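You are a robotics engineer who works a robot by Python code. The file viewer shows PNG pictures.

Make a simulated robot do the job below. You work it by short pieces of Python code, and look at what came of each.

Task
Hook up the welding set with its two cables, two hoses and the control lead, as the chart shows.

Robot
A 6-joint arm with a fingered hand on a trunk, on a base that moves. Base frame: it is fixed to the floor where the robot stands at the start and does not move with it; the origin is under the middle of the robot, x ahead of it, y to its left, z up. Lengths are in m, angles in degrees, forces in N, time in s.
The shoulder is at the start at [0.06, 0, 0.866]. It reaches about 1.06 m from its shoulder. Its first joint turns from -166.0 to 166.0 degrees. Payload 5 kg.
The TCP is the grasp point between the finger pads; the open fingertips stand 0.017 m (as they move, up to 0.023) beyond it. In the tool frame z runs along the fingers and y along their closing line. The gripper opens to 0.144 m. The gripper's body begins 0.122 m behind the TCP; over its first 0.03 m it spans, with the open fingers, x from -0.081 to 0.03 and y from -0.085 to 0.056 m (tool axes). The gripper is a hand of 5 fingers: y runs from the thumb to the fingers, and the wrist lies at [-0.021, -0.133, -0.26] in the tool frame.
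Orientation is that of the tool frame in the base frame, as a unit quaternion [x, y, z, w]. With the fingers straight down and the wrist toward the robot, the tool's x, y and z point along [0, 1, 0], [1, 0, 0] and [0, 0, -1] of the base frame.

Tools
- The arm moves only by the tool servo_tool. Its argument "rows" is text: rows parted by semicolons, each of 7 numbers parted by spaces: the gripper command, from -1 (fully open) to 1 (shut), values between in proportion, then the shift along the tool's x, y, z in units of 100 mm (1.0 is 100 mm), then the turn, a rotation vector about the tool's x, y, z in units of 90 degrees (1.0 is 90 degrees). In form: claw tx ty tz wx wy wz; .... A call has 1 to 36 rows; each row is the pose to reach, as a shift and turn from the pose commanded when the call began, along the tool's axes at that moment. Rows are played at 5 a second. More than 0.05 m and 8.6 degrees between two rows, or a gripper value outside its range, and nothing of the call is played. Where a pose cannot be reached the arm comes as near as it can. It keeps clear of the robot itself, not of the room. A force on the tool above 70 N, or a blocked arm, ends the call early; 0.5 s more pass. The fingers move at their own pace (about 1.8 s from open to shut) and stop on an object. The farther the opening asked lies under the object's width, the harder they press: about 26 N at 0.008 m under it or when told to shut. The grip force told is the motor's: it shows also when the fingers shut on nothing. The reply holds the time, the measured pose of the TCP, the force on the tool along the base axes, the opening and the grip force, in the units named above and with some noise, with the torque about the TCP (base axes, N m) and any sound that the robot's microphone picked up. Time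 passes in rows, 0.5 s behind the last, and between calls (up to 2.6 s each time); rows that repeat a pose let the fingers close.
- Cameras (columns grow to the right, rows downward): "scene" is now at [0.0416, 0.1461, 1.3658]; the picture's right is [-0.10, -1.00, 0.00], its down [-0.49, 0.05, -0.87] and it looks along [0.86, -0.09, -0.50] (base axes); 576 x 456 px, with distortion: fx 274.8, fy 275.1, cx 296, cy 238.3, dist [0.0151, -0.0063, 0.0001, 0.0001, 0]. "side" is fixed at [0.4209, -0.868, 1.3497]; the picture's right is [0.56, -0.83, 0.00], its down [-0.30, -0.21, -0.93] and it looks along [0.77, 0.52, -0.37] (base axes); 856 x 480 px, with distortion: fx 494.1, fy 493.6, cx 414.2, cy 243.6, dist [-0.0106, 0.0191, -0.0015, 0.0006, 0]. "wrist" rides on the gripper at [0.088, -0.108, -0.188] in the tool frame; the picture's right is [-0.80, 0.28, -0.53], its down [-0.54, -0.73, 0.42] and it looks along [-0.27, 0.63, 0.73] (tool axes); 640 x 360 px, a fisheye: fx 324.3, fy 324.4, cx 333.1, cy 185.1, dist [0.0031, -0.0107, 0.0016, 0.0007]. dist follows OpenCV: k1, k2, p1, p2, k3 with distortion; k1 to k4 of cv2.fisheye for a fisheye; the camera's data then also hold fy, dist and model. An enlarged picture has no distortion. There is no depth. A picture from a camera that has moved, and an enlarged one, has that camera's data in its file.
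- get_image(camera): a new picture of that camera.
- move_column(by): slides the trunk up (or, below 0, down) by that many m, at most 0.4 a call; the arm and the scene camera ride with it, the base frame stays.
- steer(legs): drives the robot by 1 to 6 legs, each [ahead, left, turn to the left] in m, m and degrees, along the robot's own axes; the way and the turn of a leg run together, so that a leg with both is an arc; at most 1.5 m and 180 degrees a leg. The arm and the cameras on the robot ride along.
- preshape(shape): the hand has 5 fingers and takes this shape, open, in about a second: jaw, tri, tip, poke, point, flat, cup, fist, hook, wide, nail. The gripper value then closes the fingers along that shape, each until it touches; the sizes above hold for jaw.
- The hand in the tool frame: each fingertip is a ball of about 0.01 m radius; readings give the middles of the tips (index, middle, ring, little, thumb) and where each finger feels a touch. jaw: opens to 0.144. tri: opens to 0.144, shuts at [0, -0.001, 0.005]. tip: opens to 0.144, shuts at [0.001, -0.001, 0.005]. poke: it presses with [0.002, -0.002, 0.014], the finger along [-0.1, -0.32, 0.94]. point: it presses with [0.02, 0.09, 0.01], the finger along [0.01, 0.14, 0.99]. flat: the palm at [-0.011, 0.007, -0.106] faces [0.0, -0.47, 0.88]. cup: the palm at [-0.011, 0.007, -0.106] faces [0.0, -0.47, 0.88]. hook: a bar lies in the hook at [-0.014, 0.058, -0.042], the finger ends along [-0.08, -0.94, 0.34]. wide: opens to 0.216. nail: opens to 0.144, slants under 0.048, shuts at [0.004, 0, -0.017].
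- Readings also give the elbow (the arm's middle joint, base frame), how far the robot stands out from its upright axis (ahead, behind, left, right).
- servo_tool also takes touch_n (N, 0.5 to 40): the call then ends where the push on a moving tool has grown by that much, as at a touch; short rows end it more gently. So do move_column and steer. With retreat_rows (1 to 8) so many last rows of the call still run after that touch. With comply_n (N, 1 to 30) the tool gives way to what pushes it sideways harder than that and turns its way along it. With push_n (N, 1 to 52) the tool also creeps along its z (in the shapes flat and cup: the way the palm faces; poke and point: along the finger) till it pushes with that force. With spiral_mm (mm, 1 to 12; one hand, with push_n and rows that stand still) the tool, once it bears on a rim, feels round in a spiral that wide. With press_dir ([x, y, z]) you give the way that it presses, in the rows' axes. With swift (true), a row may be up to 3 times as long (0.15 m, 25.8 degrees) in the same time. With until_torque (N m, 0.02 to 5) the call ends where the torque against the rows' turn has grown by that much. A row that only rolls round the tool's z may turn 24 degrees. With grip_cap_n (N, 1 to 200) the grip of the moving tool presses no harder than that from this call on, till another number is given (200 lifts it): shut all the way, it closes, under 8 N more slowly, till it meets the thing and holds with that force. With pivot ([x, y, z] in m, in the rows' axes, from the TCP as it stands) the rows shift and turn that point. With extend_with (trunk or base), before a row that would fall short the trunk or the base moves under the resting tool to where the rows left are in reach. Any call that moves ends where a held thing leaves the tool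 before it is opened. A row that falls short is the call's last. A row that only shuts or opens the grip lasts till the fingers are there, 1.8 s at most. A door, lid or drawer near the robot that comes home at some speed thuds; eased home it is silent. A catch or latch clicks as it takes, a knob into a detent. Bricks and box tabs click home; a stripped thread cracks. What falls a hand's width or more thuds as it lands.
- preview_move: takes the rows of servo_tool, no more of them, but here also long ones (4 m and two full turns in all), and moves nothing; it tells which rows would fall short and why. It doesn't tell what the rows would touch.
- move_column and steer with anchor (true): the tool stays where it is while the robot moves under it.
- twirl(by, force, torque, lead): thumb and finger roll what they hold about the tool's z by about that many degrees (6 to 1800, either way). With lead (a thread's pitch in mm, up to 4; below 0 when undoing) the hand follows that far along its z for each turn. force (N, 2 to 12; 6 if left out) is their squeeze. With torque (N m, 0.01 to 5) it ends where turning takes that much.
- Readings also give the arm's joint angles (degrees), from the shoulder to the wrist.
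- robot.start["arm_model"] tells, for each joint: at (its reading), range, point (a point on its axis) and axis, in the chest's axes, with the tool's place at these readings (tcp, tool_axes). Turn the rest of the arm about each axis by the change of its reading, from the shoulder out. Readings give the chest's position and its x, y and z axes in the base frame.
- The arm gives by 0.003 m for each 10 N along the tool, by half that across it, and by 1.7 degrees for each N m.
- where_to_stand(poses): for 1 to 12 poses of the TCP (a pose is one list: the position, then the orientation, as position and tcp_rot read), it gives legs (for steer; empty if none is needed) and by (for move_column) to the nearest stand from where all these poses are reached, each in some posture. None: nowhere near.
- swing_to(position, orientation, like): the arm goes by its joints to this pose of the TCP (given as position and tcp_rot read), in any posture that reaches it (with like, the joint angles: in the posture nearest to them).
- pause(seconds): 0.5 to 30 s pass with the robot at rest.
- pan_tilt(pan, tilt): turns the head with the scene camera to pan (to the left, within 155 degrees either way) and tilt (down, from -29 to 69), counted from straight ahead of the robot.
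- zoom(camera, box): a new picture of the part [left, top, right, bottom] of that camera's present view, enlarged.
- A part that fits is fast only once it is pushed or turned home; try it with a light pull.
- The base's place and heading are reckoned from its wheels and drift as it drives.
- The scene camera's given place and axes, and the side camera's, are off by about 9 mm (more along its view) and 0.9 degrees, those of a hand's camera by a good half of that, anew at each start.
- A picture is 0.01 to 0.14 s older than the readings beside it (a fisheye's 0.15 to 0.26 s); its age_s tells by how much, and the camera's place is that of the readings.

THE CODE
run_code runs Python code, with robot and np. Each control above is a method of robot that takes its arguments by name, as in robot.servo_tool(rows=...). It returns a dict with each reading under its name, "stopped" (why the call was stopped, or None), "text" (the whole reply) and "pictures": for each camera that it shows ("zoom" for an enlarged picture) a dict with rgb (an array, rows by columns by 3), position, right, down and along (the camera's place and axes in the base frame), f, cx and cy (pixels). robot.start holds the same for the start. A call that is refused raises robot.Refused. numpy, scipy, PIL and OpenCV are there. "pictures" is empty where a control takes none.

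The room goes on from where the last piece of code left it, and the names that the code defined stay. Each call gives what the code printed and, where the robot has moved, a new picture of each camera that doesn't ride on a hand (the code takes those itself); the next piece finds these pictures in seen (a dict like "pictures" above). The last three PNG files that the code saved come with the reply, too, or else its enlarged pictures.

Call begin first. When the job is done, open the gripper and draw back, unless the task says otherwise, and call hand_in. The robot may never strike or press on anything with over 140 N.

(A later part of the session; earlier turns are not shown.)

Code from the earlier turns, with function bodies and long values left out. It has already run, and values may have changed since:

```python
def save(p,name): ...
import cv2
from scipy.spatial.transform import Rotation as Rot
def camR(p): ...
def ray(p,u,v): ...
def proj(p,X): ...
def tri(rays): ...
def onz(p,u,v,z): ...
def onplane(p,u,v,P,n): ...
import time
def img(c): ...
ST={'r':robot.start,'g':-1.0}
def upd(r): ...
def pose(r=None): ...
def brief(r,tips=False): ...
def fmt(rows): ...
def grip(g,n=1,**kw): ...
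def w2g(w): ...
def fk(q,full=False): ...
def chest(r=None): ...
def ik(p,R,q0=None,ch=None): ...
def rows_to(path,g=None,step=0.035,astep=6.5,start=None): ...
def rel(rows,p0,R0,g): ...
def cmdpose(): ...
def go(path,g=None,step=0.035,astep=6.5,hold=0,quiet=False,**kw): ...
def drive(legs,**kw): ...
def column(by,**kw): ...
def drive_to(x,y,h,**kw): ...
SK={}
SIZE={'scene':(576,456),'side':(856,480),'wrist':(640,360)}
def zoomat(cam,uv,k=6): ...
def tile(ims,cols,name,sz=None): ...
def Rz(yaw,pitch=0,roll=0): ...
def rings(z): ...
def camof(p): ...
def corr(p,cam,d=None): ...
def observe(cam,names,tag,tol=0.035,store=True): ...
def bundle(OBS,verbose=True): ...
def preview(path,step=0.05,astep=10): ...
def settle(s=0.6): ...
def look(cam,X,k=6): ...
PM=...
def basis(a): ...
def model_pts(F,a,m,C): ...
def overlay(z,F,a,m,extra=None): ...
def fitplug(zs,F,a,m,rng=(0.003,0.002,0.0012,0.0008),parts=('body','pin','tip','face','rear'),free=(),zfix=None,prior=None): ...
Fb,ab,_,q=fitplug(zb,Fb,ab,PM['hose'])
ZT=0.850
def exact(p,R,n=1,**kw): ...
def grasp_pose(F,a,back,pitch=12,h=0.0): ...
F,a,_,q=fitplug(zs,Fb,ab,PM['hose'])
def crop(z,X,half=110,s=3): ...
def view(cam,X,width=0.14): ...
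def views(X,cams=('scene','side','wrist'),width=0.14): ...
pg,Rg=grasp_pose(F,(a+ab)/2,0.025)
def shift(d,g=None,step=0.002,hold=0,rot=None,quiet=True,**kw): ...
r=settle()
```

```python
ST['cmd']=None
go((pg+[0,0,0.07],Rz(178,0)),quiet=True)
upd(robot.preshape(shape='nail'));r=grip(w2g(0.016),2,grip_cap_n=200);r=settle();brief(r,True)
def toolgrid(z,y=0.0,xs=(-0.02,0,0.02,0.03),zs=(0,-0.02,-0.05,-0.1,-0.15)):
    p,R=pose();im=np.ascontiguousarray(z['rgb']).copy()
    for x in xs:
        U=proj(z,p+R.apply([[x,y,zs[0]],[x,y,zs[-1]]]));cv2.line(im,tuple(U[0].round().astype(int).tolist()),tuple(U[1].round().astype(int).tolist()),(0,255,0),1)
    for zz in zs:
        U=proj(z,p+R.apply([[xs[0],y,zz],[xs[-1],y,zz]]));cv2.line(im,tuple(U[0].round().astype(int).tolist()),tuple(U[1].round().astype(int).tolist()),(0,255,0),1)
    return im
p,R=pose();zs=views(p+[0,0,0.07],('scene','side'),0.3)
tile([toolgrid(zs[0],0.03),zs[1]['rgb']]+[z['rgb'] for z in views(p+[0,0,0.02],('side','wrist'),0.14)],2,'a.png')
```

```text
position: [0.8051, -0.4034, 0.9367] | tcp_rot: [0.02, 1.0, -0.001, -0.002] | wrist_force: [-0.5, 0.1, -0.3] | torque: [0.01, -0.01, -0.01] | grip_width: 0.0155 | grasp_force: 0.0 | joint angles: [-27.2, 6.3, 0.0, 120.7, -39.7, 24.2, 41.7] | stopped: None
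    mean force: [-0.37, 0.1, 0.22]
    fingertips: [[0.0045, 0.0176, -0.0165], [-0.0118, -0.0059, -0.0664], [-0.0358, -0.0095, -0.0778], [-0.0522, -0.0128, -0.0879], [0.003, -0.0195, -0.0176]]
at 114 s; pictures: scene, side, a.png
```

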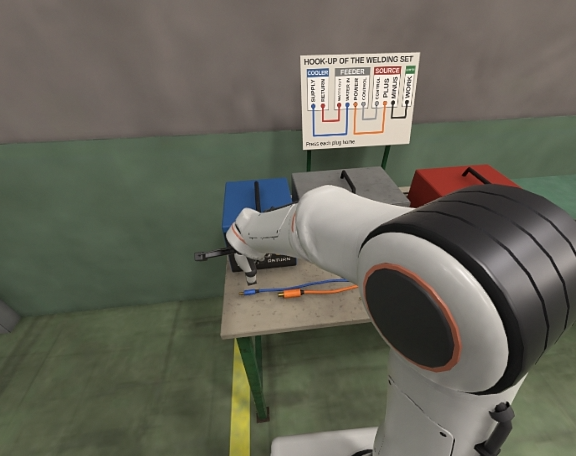

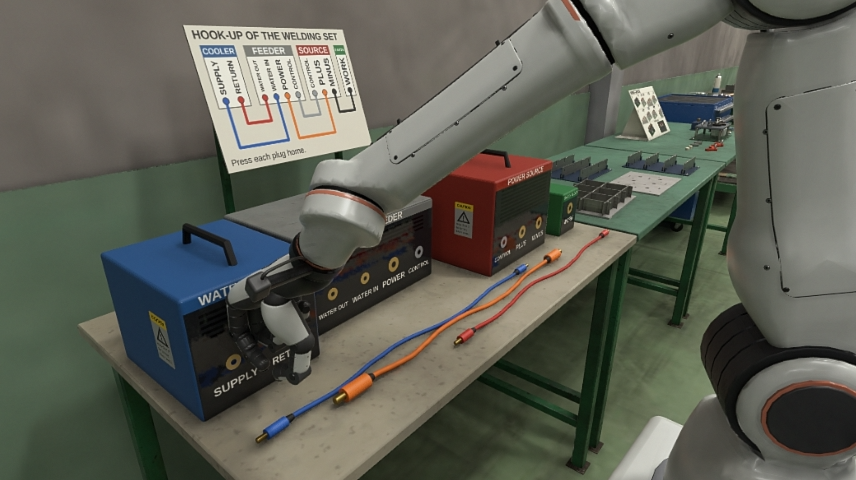

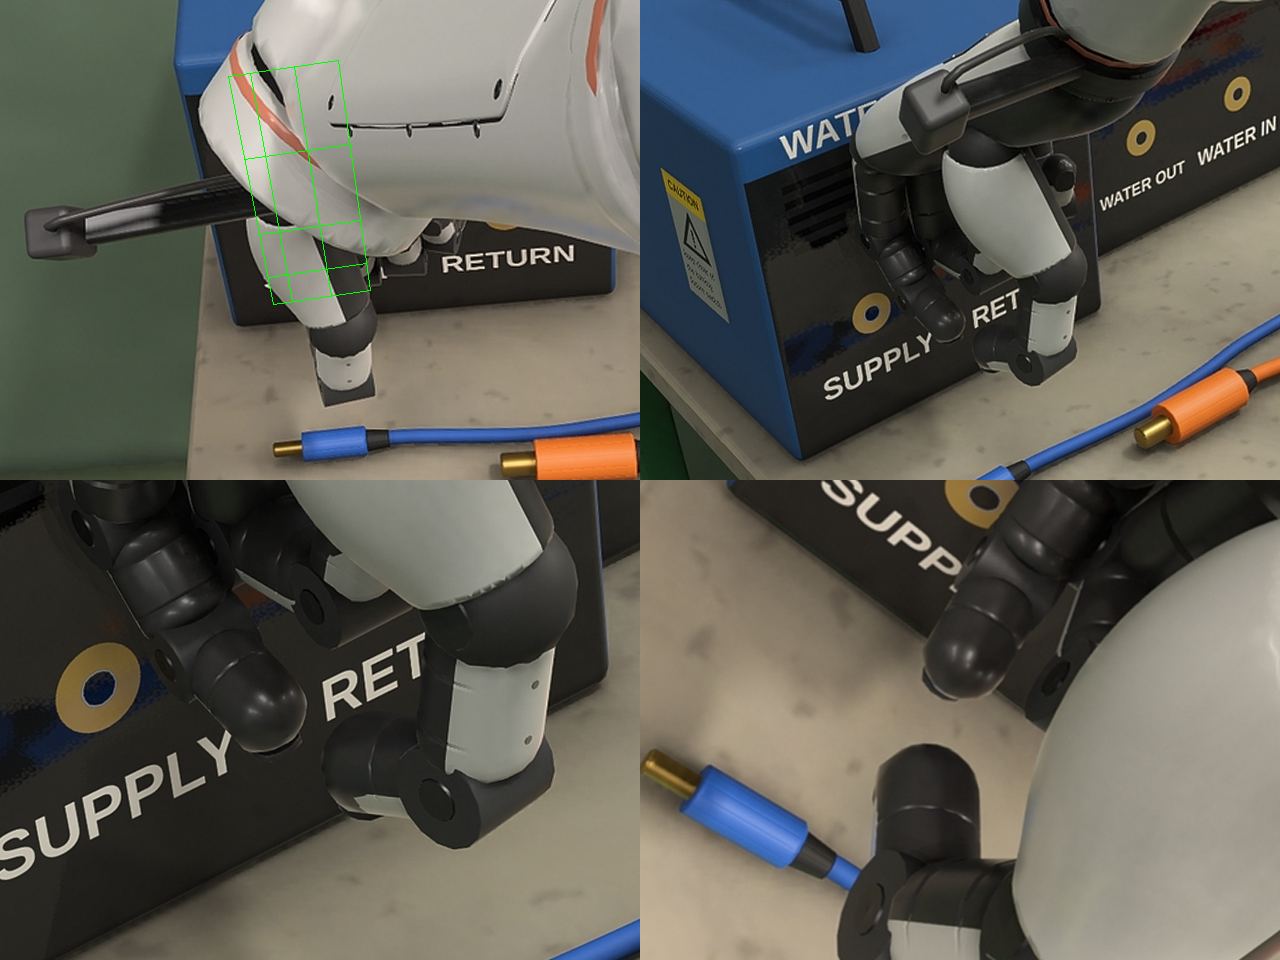

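```python
zs=views(F-a*0.015);F,a,_,q=fitplug(zs,F,a,PM['hose']);print(F,a,q)
def grasp_pose(F,a,back,pitch=12,h=0.0,tipl=(0.004,-0.001,-0.017)):
    yaw=np.degrees(np.arctan2(a[1],a[0]));R=Rz(yaw,pitch);ah=np.array([a[0],a[1],0]);ah/=np.linalg.norm(ah)
    tipc=np.array(F)-ah*back;tipc[2]=ZT+0.0125+h
    return tipc-R.apply(tipl),R
pg,Rg=grasp_pose(F,a,0.021)
go((pg+[0,0,0.02],Rg),g=w2g(0.03),quiet=True);exact(pg+[0,0,0.015],Rg)
r=go((pg+[0,0,-0.008],Rg),step=0.002,touch_n=2.5);r=settle();brief(r,True);print(pg)
t1=views(F-a*0.015,('side','wrist'))
r=grip(1,4,grip_cap_n=5,push_n=3);brief(r,True);ST['cmd']=None
t2=views(F-a*0.015,('side','wrist'))
tile([z['rgb'] for z in t1+t2],2,'a.png')
```

```text
[ 0.7781 -0.4068  0.8613] [-0.9971  0.038   0.0657] (227, 0.7136563876651982)
err [ 0.0248 -0.833   6.3602] [ 0.28  0.97 -0.32]
position: [0.7996, -0.4077, 0.8445] | tcp_rot: [0.021, 0.995, 0.003, -0.097] | wrist_force: [-0.2, 0.3, 1.4] | torque: [0.0, -0.03, -0.03] | grip_width: 0.028 | grasp_force: 0.0 | joint angles: [-21.8, 15.1, 0.0, 127.2, 0.2, -1.0, 18.4] | stopped: stopped in row 12: the force on the tool changed by as much as was asked; the commanded pose now lies on the row's line, as far along as the tool got
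    touch: [[-0.0031, 0.0174, -0.0067], -, -, -, [-0.002, -0.0182, -0.007]]
    joints allow a turn about the tool's z of: [0.0, 0.0]
    stopped in row 12: the force on the tool changed by as much as was asked; the commanded pose now lies on the row's line, as far along as the tool got
position: [0.8001, -0.4073, 0.8445] | tcp_rot: [0.021, 0.995, 0.003, -0.097] | wrist_force: [-0.8, -0.3, 1.1] | torque: [0.01, -0.03, 0.03] | grip_width: 0.0297 | grasp_force: 0.0 | joint angles: [-21.8, 15.2, 0.0, 127.1, 0.2, -1.0, 18.4] | stopped: None
    mean force: [-0.13, -0.25, 0.71]
    fingertips: [[0.003, 0.0256, -0.0165], [-0.0118, -0.0059, -0.0664], [-0.0358, -0.0095, -0.0778], [-0.0522, -0.0128, -0.0879], [0.0019, -0.0257, -0.0178]]
    touch: [[-0.0041, 0.0191, -0.0069], -, -, -, -]
[ 0.7995 -0.4066  0.845 ]
position: [0.7998, -0.4074, 0.8442] | tcp_rot: [0.021, 0.995, 0.004, -0.097] | wrist_force: [1.1, 0.0, 1.7] | torque: [-0.04, -0.01, 0.0] | grip_width: 0.0096 | grasp_force: 4.8 | joint angles: [-21.8, 15.2, 0.0, 127.1, 0.6, -1.1, 18.1] | stopped: None
    mean force: [0.73, -0.33, 3.26]
    fingertips: [[0.005, 0.0129, -0.0159], [-0.0121, -0.0039, -0.0809], [-0.0358, -0.0078, -0.091], [-0.0531, -0.0073, -0.0988], [0.0031, -0.0191, -0.0179]]
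    touch: [[0.0055, 0.0056, -0.014], -, -, -, [0.0014, -0.0101, -0.0148]]
    joints allow a turn about the tool's z of: [0.0, 0.0]
at 123 s; pictures: scene, side, a.png
```

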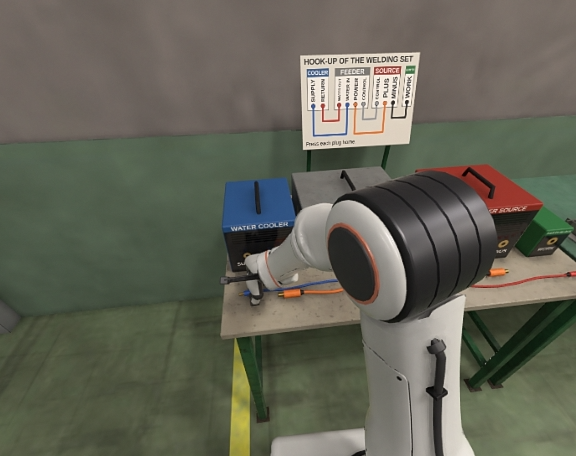

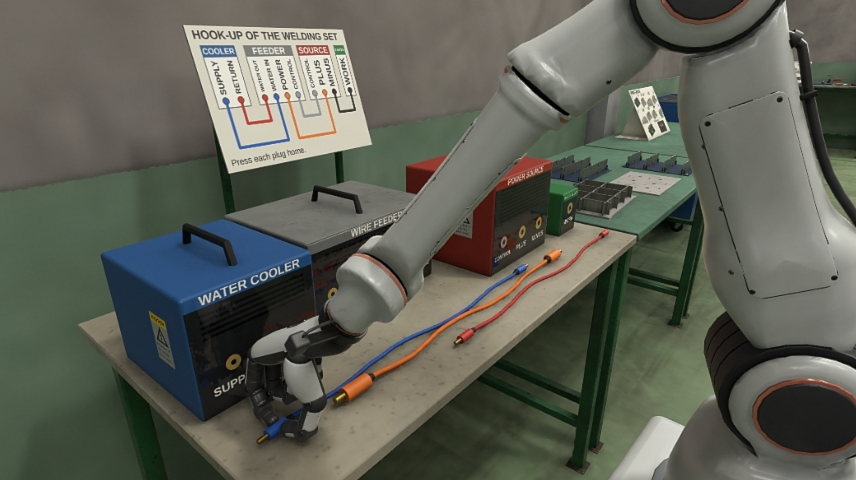

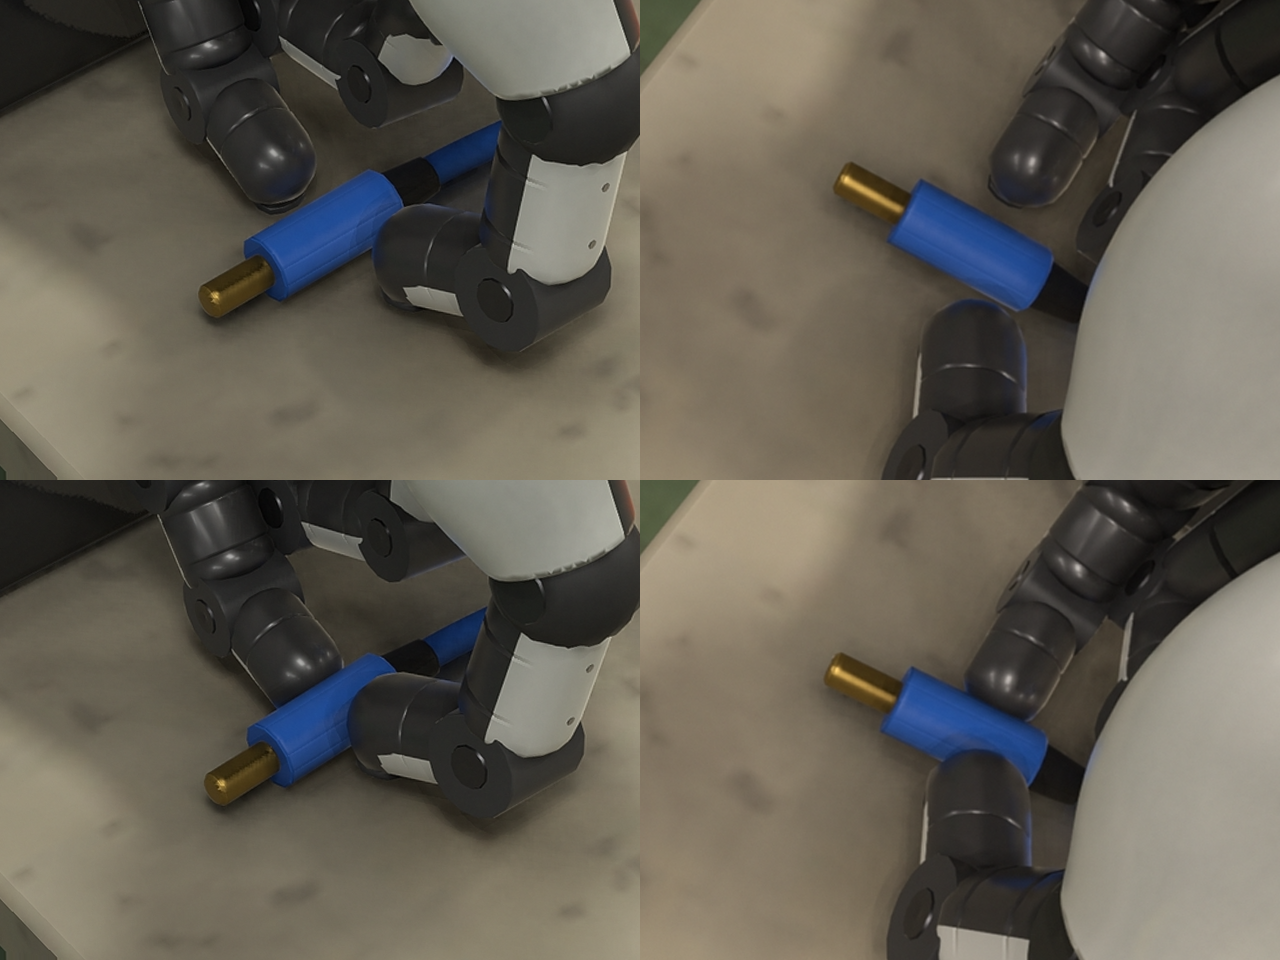

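```python
r=shift([0,0,0.03],step=0.006,hold=3);r=settle();brief(r,True)
p,R=pose();X=p+R.apply([0.004,-0.003,-0.013]);zs=views(X+a*0.005)
F1,a1,_,q=fitplug(zs,X+a*0.021,a,PM['hose'],rng=(0.005,0.003,0.002,0.0012,0.0008));print(R.inv().apply(F1-p),R.inv().apply(a1),a1,q)
tile([overlay(z,F1,a1,PM['hose']) for z in zs],2,'a.png')
```

```text
position: [0.7991, -0.4078, 0.8739] | tcp_rot: [0.021, 0.995, 0.003, -0.097] | wrist_force: [-0.2, 0.4, -0.6] | torque: [0.04, 0.02, 0.01] | grip_width: 0.007 | grasp_force: 5.2 | joint angles: [-21.9, 11.4, 0.0, 126.8, -1.7, 3.7, 18.1] | stopped: None
    mean force: [-0.03, -0.09, -0.38]
    fingertips: [[0.0038, 0.014, -0.0142], [-0.0121, -0.0039, -0.0809], [-0.035, -0.0071, -0.091], [-0.0531, -0.0073, -0.0988], [0.0031, -0.0179, -0.0176]]
    touch: [[0.001, 0.0048, -0.009], -, -, -, [-0.0007, -0.0093, -0.0078]]
[ 0.0238 -0.0051 -0.0083] [ 0.9904 -0.0196  0.1371] [-0.9981  0.0226  0.0567] (174, 0.6436781609195402)
at 125 s; pictures: scene, side, a.png
```

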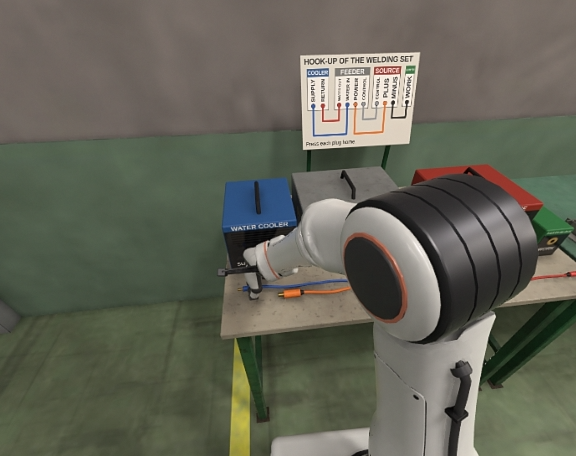

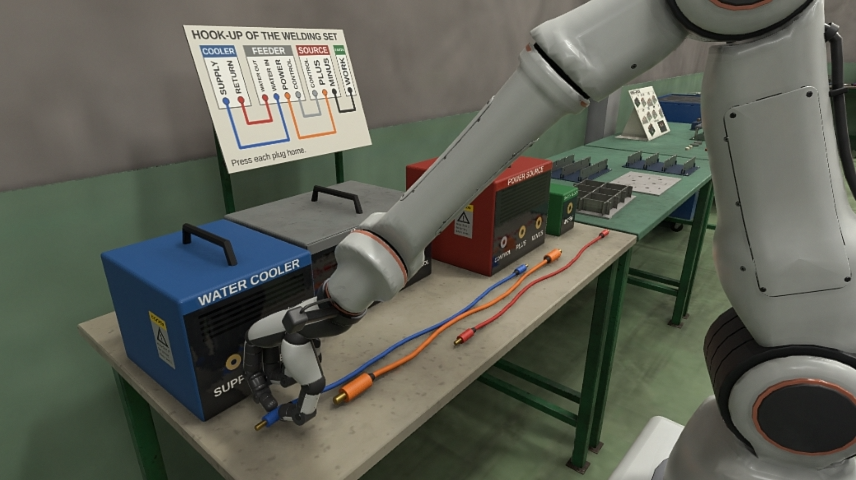

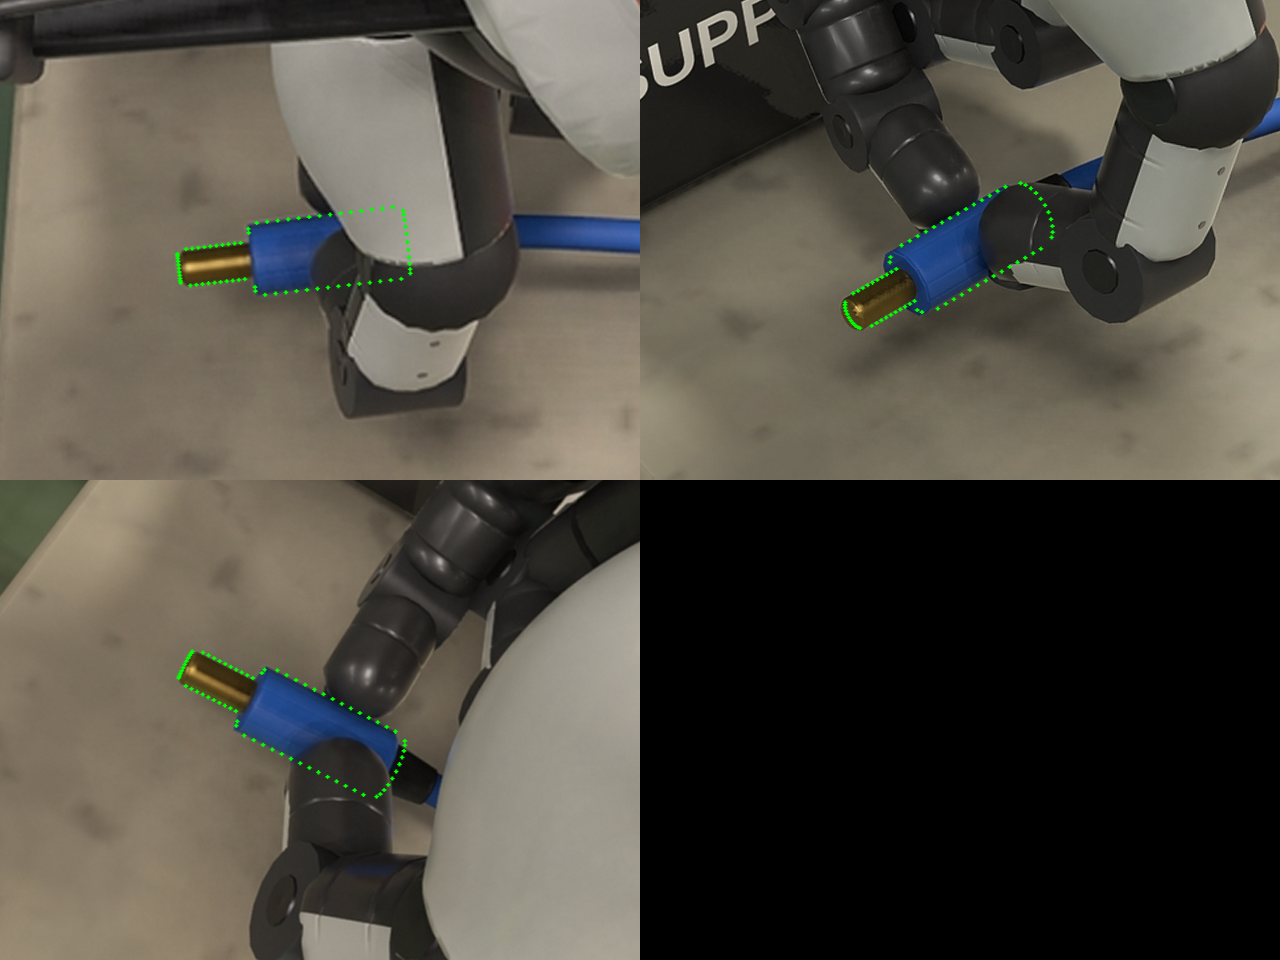

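```python
HELD={}
def inhand(m,cams=('scene','side','wrist'),rng=(0.003,0.002,0.0012,0.0008),show=True,width=0.14,extra=None):
    p,R=pose();F=p+R.apply(HELD['F']);a=R.apply(HELD['a'])
    zs=views(F-a*0.005,cams,width)
    F1,a1,_,q=fitplug(zs,F,a,m,rng=rng)
    HELD['F'],HELD['a']=R.inv().apply(F1-p),R.inv().apply(a1);HELD['zs']=zs
    print('in hand',HELD['F'],HELD['a'],'world',F1,a1,q)
    if show: tile([overlay(z,F1,a1,m,extra) for z in zs],2,'a.png')
    return F1,a1
HELD['F'],HELD['a']=R.inv().apply(F1-p),R.inv().apply(a1)
r=grip(1,3,grip_cap_n=14);r=settle();brief(r,True);inhand(PM['hose'])
def unit(v): v=np.array(v,float);return v/np.linalg.norm(v)
def normal_of(n):
    grp=[g for g in(['SUP','RET'],['WOUT','WIN','POW','CF'],['CS','PLUS','MINUS'],['CS','PLUS','MINUS','WORK']) if n in g][0]
    if n=='WORK': grp=grp[:3]
    d=SK[grp[-1]]-SK[grp[0]];return unit([-d[1],d[0],0])
def tool_for(tip,axis,m,roll=0):
    """tool pose that puts the held pin's tip at tip, along axis; y of the tool level"""
    al=unit(HELD['a']);yl=unit(np.array([0,1.,0])-al*al[1]);L=np.array([al,yl,np.cross(al,yl)]).T
    aw=unit(axis);yw=unit(np.cross([0,0,-1.],aw));W=np.array([aw,yw,np.cross(aw,yw)]).T
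    R=Rot.from_rotvec(aw*np.radians(roll))*Rot.from_matrix(W@L.T)
    return np.array(tip)-R.apply(HELD['F']+al*m['Lp']),R
n=normal_of('SUP');pi,Ri=tool_for(SK['SUP']-n*0.06,n,PM['hose']);print(pi,ik(pi,Ri))
p,R=pose();path=[(p+[0,-0.01,0.06],R),(pi+[0,0,0.015],Ri),(pi,Ri)];print(preview(path+[(pi+n*0.08,Ri)])['text'])
```

```text
position: [0.7991, -0.4078, 0.8738] | tcp_rot: [0.021, 0.995, 0.003, -0.097] | wrist_force: [-0.4, 0.1, -0.3] | torque: [0.01, -0.02, -0.01] | grip_width: 0.0059 | grasp_force: 13.7 | joint angles: [-21.9, 11.4, 0.0, 126.8, -1.7, 3.7, 18.1] | stopped: None
    mean force: [0.18, -0.27, -0.49]
    fingertips: [[0.0038, 0.014, -0.0142], [-0.0115, -0.0037, -0.084], [-0.0345, -0.0058, -0.0929], [-0.0533, -0.0075, -0.0995], [0.0042, -0.0187, -0.0167]]
    touch: [[-0.0013, 0.0061, -0.0075], -, -, -, [-0.0016, -0.01, -0.0069]]
in hand [ 0.0241 -0.0047 -0.0087] [ 0.9925 -0.0021  0.1226] world [ 0.7769 -0.4116  0.887 ] [-0.9966  0.04    0.0714] (167, 0.7544910179640718)
[ 0.8016 -0.414   0.9155] (array([-40.0803,  28.4615,   0.    ,  93.8821, -62.023 ,  94.5929, 113.1704]), 1.0887248615618837e-14)
every row is in reach
fingertips at the last pose, as now bent (base frame): [[0.823, -0.333, 0.929], [0.804, -0.355, 0.995], [0.799, -0.379, 1.001], [0.796, -0.397, 1.006], [0.792, -0.33, 0.931]]
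at 127 s; pictures: scene, side, a.png
```

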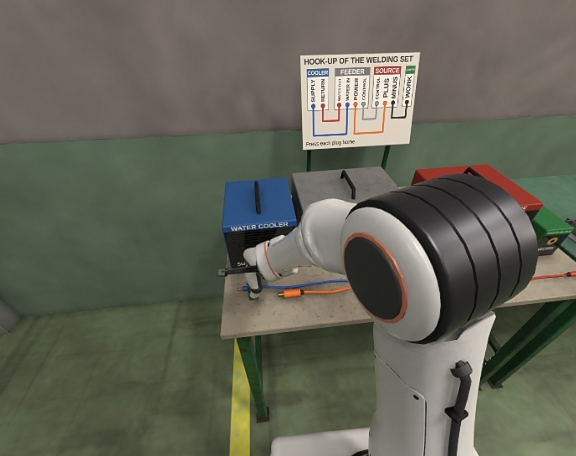

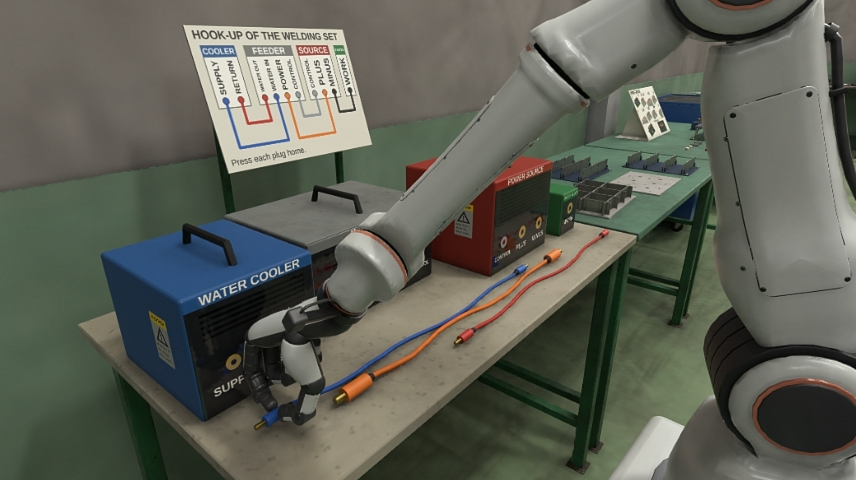

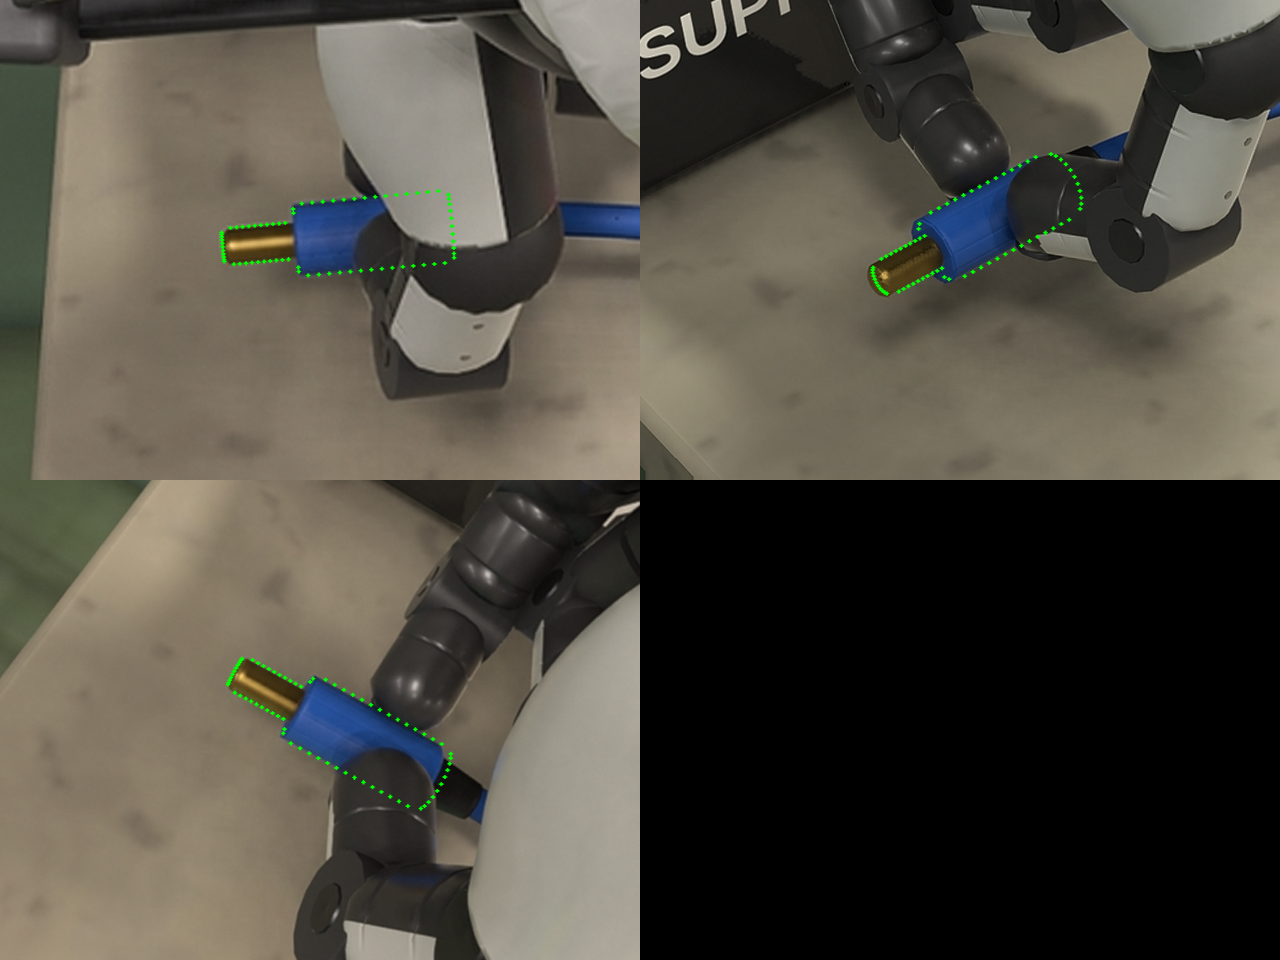

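```python
go(path,step=0.015,astep=4);settle();F1,a1=inhand(PM['hose'],rng=(0.005,0.003,0.002,0.0012,0.0008),width=0.2,extra=[SK['SUP']])
```

```text
position: [0.802, -0.4126, 0.9135] | tcp_rot: [0.741, 0.669, 0.047, -0.041] | wrist_force: [-0.4, 0.1, -0.8] | torque: [0.06, -0.02, 0.05] | grip_width: 0.0058 | grasp_force: 14.2 | joint angles: [-40.0, 28.8, 0.0, 93.5, -62.2, 94.5, 113.1] | stopped: None
    touch: [[-0.0004, 0.0055, -0.0065], -, -, -, [0.0012, -0.0083, -0.0074]]
    joints allow a turn about the tool's z of: [100.0, -100.0]
in hand [ 0.0249 -0.0051 -0.0106] [ 0.9798 -0.1977 -0.0302] world [ 0.7991 -0.3889  0.9268] [-0.0982  0.9836  0.1515] (110, 0.8363636363636363)
at 134 s; pictures: scene, side, a.png
```

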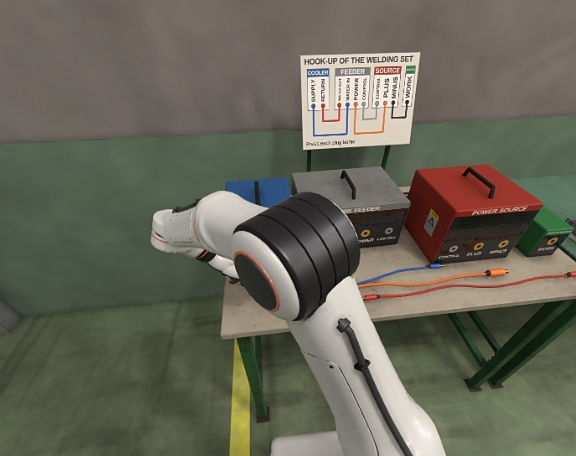

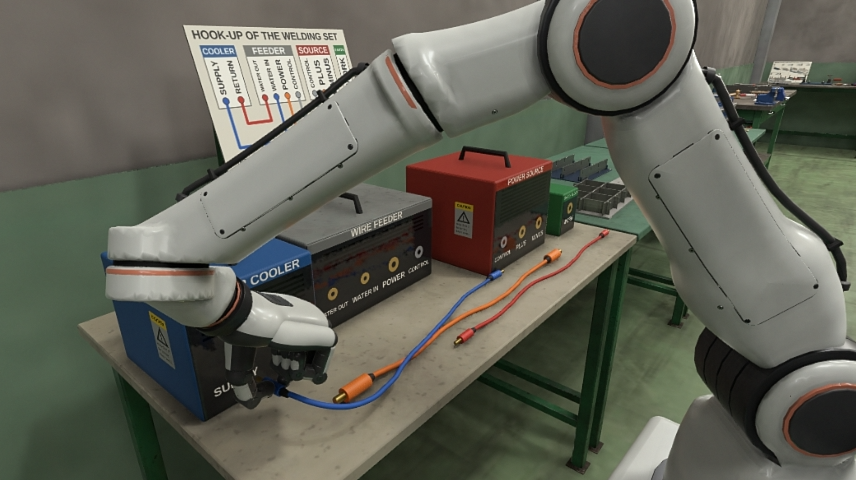

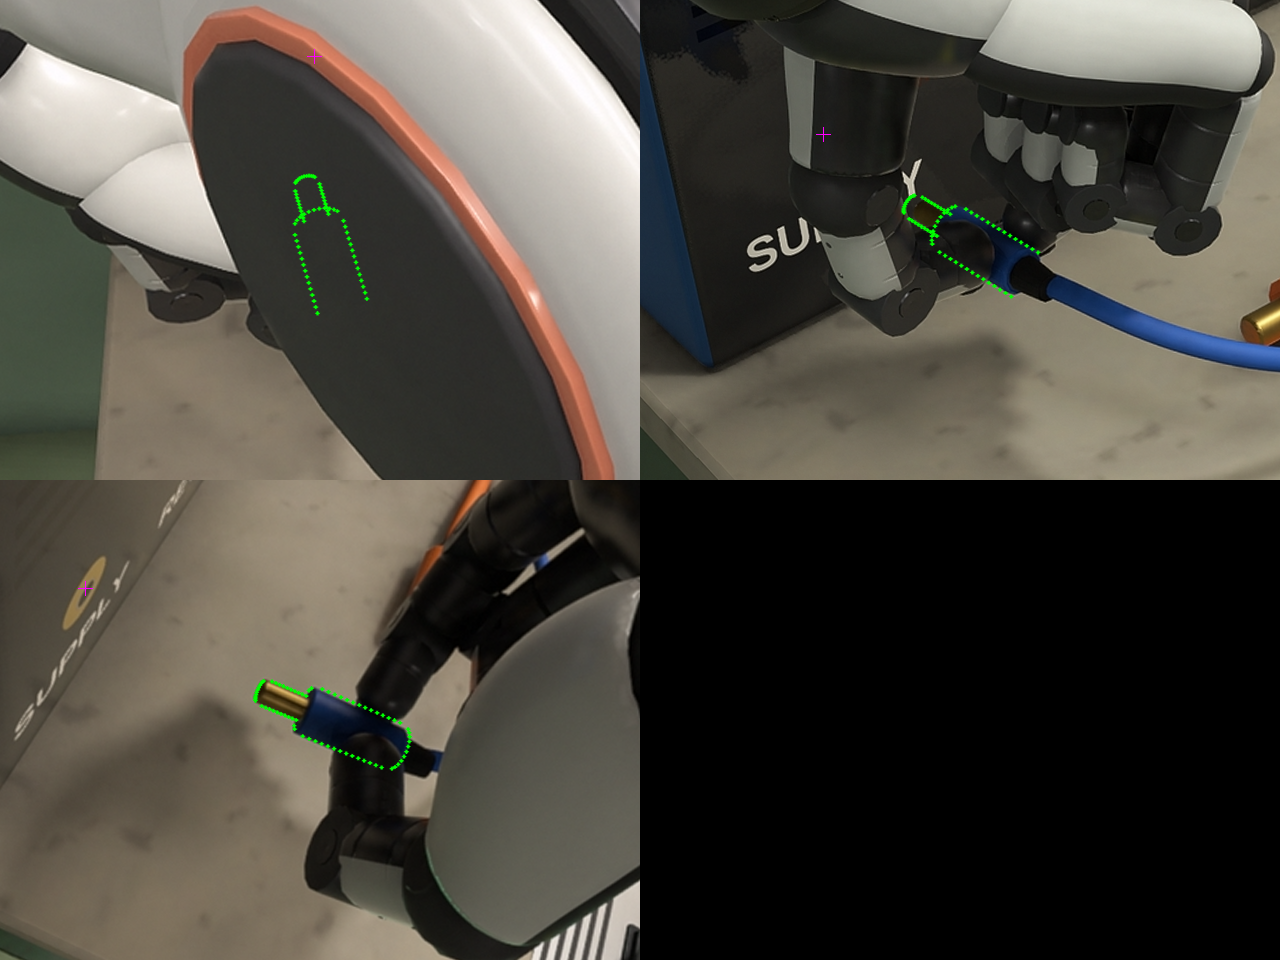

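```python
brief(ST['r'],True)
r=grip(1,3,grip_cap_n=22);r=settle(1.5);brief(r,True)
F1,a1=inhand(PM['hose'],cams=('side','wrist'),width=0.1,extra=[SK['SUP']])
```

```text
position: [0.8018, -0.4126, 0.9132] | tcp_rot: [0.741, 0.669, 0.047, -0.041] | wrist_force: [0.2, 0.9, -0.7] | torque: [0.0, 0.04, 0.05] | grip_width: 0.0058 | grasp_force: 14.3 | joint angles: [-40.0, 28.8, 0.0, 93.6, -62.2, 94.5, 113.1] | stopped: None
    mean force: [-0.27, 0.23, -0.43]
    fingertips: [[0.0047, 0.0137, -0.0148], [-0.0115, -0.0037, -0.084], [-0.0351, -0.0056, -0.0936], [-0.0533, -0.0075, -0.0995], [0.0019, -0.0173, -0.0176]]
    touch: [[-0.001, 0.0058, -0.0065], -, -, -, [0.0003, -0.0089, -0.0079]]
position: [0.8019, -0.4126, 0.9133] | tcp_rot: [0.741, 0.669, 0.047, -0.041] | wrist_force: [1.1, -0.2, -0.8] | torque: [0.03, 0.02, 0.05] | grip_width: 0.0046 | grasp_force: 22.8 | joint angles: [-40.0, 28.8, 0.0, 93.6, -62.2, 94.4, 113.1] | stopped: None
    mean force: [0.07, 0.38, -0.2]
    fingertips: [[0.0044, 0.0129, -0.014], [-0.0115, -0.0037, -0.084], [-0.0351, -0.0056, -0.0936], [-0.0533, -0.0075, -0.0995], [0.0019, -0.0173, -0.0176]]
    touch: [[-0.0009, 0.0063, -0.0068], -, -, -, [0.0001, -0.0083, -0.0069]]
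in hand [ 0.0241 -0.0054 -0.0102] [ 0.98   -0.1876 -0.066 ] world [ 0.7988 -0.3895  0.9265] [-0.0887  0.9783  0.1871] (110, 0.6454545454545455)
at 136 s; pictures: scene, side, a.png
```

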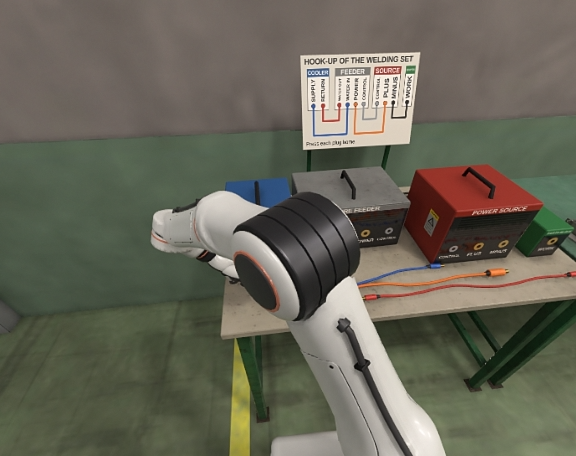

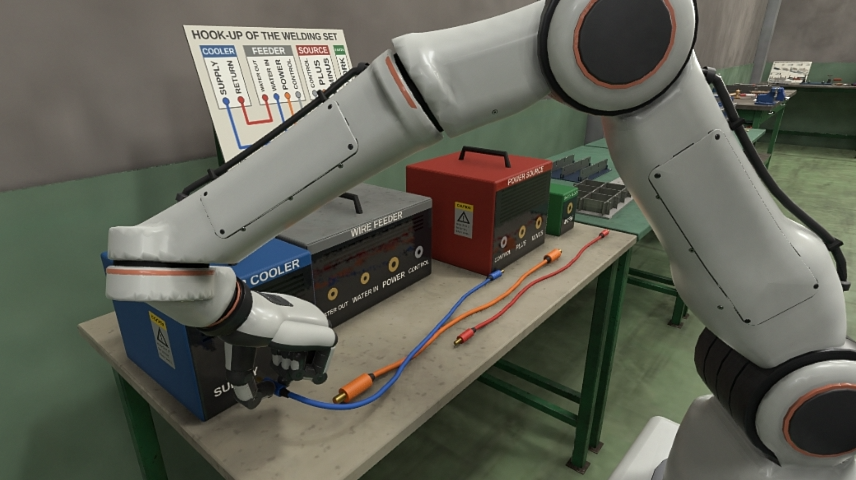

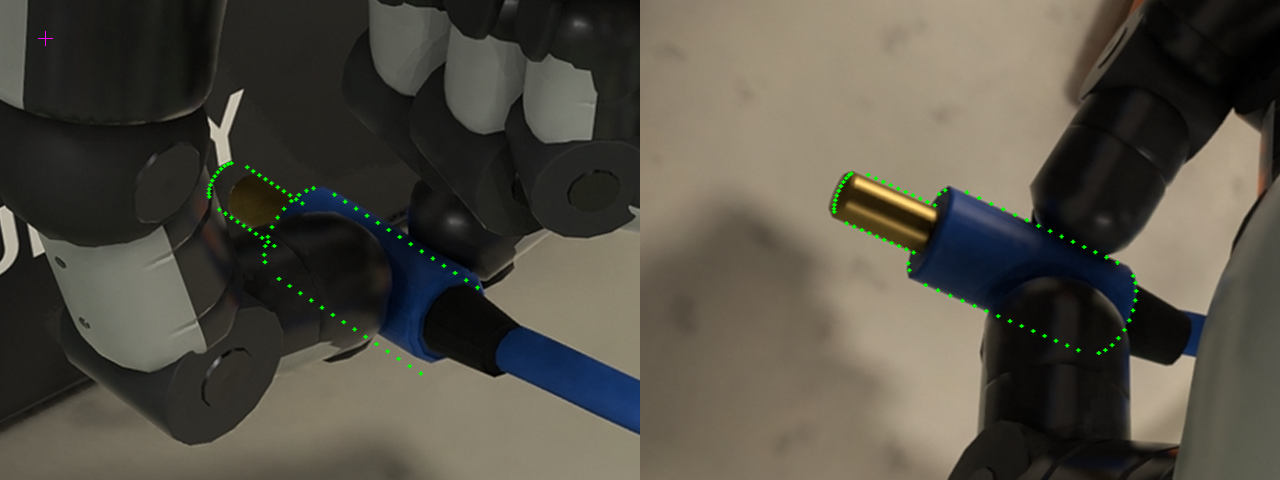

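```python
def gam(im,g=0.5):
    im=np.asarray(im).astype(np.float32)/255;return (255*np.clip(im**g*1.1,0,1)).astype('uint8')
zs=HELD['zs']
tile([cv2.resize(gam(z['rgb'])[120:420,170:600],None,fx=2,fy=2,interpolation=cv2.INTER_CUBIC) for z in zs],1,'a.png')
T=tri([ray(zs[0],248,197),ray(zs[1],205,193)]);C=tri([ray(zs[0],508,351),ray(zs[1],550,335)]);print(T,C,np.linalg.norm(T[0]-C[0]),unit(T[0]-C[0]))
```

```text
(array([ 0.8006, -0.3747,  0.9247]), [0.00046293851150603786, 0.00046293851150619025]) (array([ 0.8006, -0.4361,  0.9249]), [0.0003366069094253548, 0.0003366069094249919]) 0.061409096821809395 [-0.0011  1.     -0.0037]
at 136 s; pictures: a.png
```

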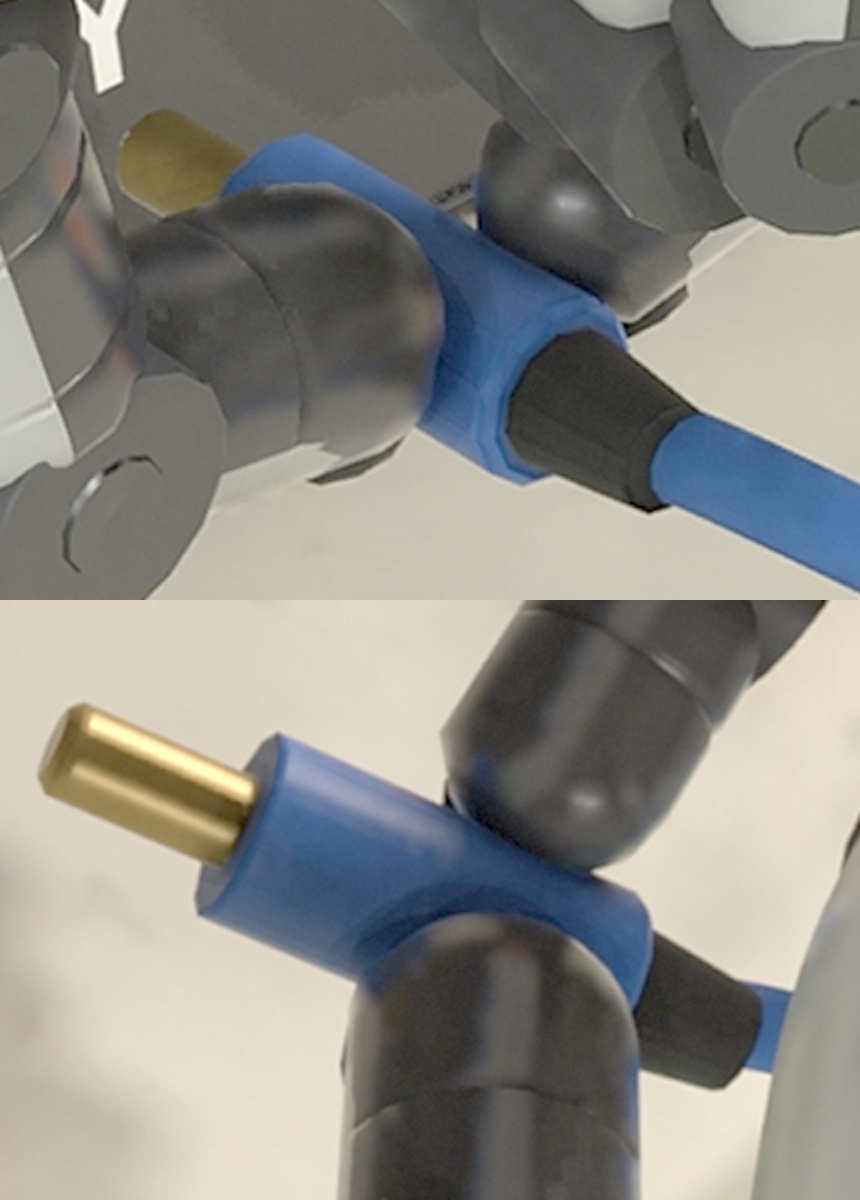

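```python
def logim(z,s=1.0): return cv2.GaussianBlur(np.log(np.asarray(z['rgb']).astype(np.float32)+10)*5,(0,0),s)
def pin_proj(z,P):
    c=(P-z['position'])@camR(z);return c[...,:2]/c[...,2:]*z['f']+[z['cx'],z['cy']]
def gradimgs(z,s):
    im=logim(z,s);gx=cv2.Sobel(im,-1,1,0)/8*s*2.5;gy=cv2.Sobel(im,-1,0,1)/8*s*2.5;return gx,gy
def escore(zs,G,F,a,m):
    tot=0
    for z,(gx,gy) in zip(zs,G):
        P,N,K=model_pts(F,a,m,z['position']);U=pin_proj(z,P);V=pin_proj(z,P+N*1e-3)-U;V/=np.linalg.norm(V,axis=1)[:,None]
        x=np.clip(U[:,0].round().astype(int),0,gx.shape[1]-1);y=np.clip(U[:,1].round().astype(int),0,gx.shape[0]-1)
        def mag(d): mu=d.mean(1,keepdims=True);return np.sqrt(0.5*mu[:,0]**2+((d-mu)**2).sum(1)*2)
        dn=mag(gx[y,x]*V[:,:1]+gy[y,x]*V[:,1:]);dt=mag(gx[y,x]*V[:,1:]-gy[y,x]*V[:,:1])
        tot+=np.tanh(np.maximum(dn-dt,0)/2.5).mean()
    return tot/len(zs)
def search(zs,F,a,m,dp=0.003,da=6,n=250,seed=0,flat=False):
    rs=np.random.RandomState(seed);e1,e2=basis(a);C=F-a*0.015
    def un(x):
        aa=unit(a+e1*x[3]+e2*x[4]);return C+x[:3]+aa*0.015,aa
    sig=np.array([dp]*3+[np.radians(da)]*2)
    if flat: sig[2]=0.001;sig[4]=0.03
    pop=rs.randn(n*3,5)*sig;pop[0]=0
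    for it,mm in enumerate((1.0,0.8,0.6,0.4,0.3,0.2)):
        G=[gradimgs(z,max(1.0,mm*1e-3*z['f']/np.linalg.norm(F-z['position']))) for z in zs]
        sc=np.array([escore(zs,G,*un(x),m) for x in pop]);el=pop[np.argsort(-sc)[:max(6,24-4*it)]]
        pop=np.vstack([el,el[rs.randint(len(el),size=n)]+rs.randn(n,5)*np.array([1,1,1,40,40])*1e-3*mm*0.9*sig/np.maximum(sig,np.array([dp]*3+[np.radians(da)]*2))])
    F1,a1=un(el[0]);return F1,a1,float(sc.max())
def locate(zs,F,a,m,**kw):
    F1,a1,s=search(zs,np.array(F,float),unit(a),m,**kw)
    F2,a2,_,q=fitplug(zs,F1,a1,m,rng=(0.0008,0.0006))
    return F2,a2,(round(s,2),q[0],round(q[1],2))
def overlay(z,F,a,m,extra=None):
    im=np.ascontiguousarray(gam(z['rgb'],0.6)).copy();P,N,K=model_pts(F,a,m,z['position'])
    for u in proj(z,P): cv2.circle(im,(int(round(u[0]*8)),int(round(u[1]*8))),10,(0,255,0),-1,cv2.LINE_AA,3)
    for X in (extra or []):
        u=proj(z,X);cv2.drawMarker(im,(int(round(u[0])),int(round(u[1]))),(255,0,255),cv2.MARKER_CROSS,14,1)
    return im
def inhand(m,cams=('side','wrist'),show=True,width=0.11,extra=None,name='a.png',**kw):
    p,R=pose();F=p+R.apply(HELD['F']);a=R.apply(HELD['a'])
    zs=views(F-a*0.005,cams,width)
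    F1,a1,q=locate(zs,F,a,m,**kw)
    HELD['F'],HELD['a']=R.inv().apply(F1-p),R.inv().apply(a1);HELD['zs']=zs
    print('in hand',HELD['F'],HELD['a'],'world',F1,'yaw %.1f pitch %.1f'%(np.degrees(np.arctan2(a1[1],a1[0])),np.degrees(np.arcsin(a1[2]))),q)
    if show: tile([overlay(z,F1,a1,m,extra) for z in zs],2,name)
    return F1,a1
t=time.time();F1,a1=inhand(PM['hose']);print(time.time()-t)
```

```text
in hand [ 0.0241 -0.0054 -0.0102] [ 0.9809 -0.1825 -0.0666] world [ 0.7988 -0.3895  0.9264] yaw 94.9 pitch 10.8 (0.39, 105, 0.78)
14.161307096481323
at 136 s; pictures: a.png
```

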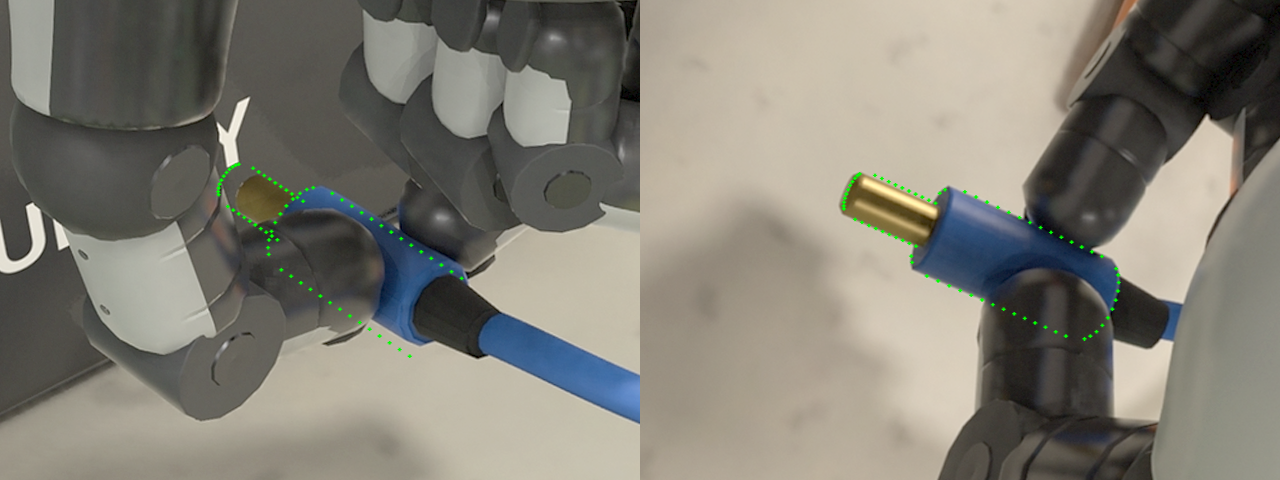

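```python
PM['hose'].update(c0=0.0057,c1=0.0046,Lc=0.012);PM['cable'].update(c0=0.0085,c1=0.0052,Lc=0.012);PM['ctl'].update(c0=0.007,c1=0.004,Lc=0.012)
def model_pts(F,a,m,C):
    w=C-F;w=w-a*(w@a);dist=np.linalg.norm(w);w=w/dist;s=np.cross(a,w);P=[];N=[];K=[]
    for part,r0,r1,t0,t1,n in(('body',m['r'],m['r'],-m['L']+.002,-.002,12),('pin',m['rp'],m['rp'],.003,m['Lp']-.002,9),('cone',m['c1']+0.0001,m['c0']-0.0003,-m['L']-m['Lc']+.001,-m['L']-.003,6)):
        k=r0/dist;t=np.linspace(t0,t1,n)[:,None];r=np.linspace(r0,r1,n)[:,None]
        for sg in(1,-1):
            nn=w*k+sg*s*np.sqrt(1-k*k);P.append(F+a*t+nn*r);N.append(np.tile(nn,(n,1)));K+=[part]*n
    th=np.radians(np.linspace(-65,65,9))[:,None]
    for part,r,t,dr in(('tip',m['rp']-0.0005,m['Lp']-0.0002,1),('face',m['r']-0.0003,-0.0002,1),('rear',m['r']-0.0003,-m['L']+0.0002,-1),('cend',m['c1']-0.0003,-m['L']-m['Lc'],-1)):
        far=((C-(F+a*t))@a)*dr>0
        if part=='cend': far=False
        tt=th
        if part in('face','rear'): tt=np.radians(np.array([-78,-68,-58,-48,48,58,68,78]))[:,None] if far else np.radians(np.linspace(-65,65,8))[:,None]
        nn=(-w if far else w)*np.cos(tt)+s*np.sin(tt);p=F+a*t+nn*r
        n2=np.cross(np.cross(a,nn),C-p);n2/=np.linalg.norm(n2,axis=1)[:,None];n2*=np.sign(n2@a*dr)[:,None]
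        P.append(p);N.append(n2);K+=[part]*len(p)
    return np.vstack(P),np.vstack(N),np.array(K)
fitplug.__defaults__=((0.003,0.002,0.0012,0.0008),('body','pin','tip','face','rear','cone','cend'),(),None,None)
zs=HELD['zs'];m=PM['hose']
am=unit(T[0]-C[0]);Fm=T[0]-am*0.016
G=[gradimgs(z,2.5) for z in zs];print(escore(zs,G,Fm,am,m),escore(zs,G,F1,a1,m))
t=time.time();o1=locate(zs,F1,a1,m);o2=locate(zs,Fm,am,m,dp=0.001,da=2);print(o1,o2,time.time()-t)
tile([overlay(z,*o[:2],m) for o in(o1,o2) for z in zs],2,'a.png')
```

```text
0.37560387966308606 0.40678372862855483
(array([ 0.7983, -0.3888,  0.9274]), array([-0.0701,  0.9928,  0.0971]), (0.39, 133, 0.79)) (array([ 0.7983, -0.3887,  0.9273]), array([-0.0388,  0.9952,  0.0898]), (0.38, 131, 0.76)) 4.453856945037842
at 136 s; pictures: a.png
```

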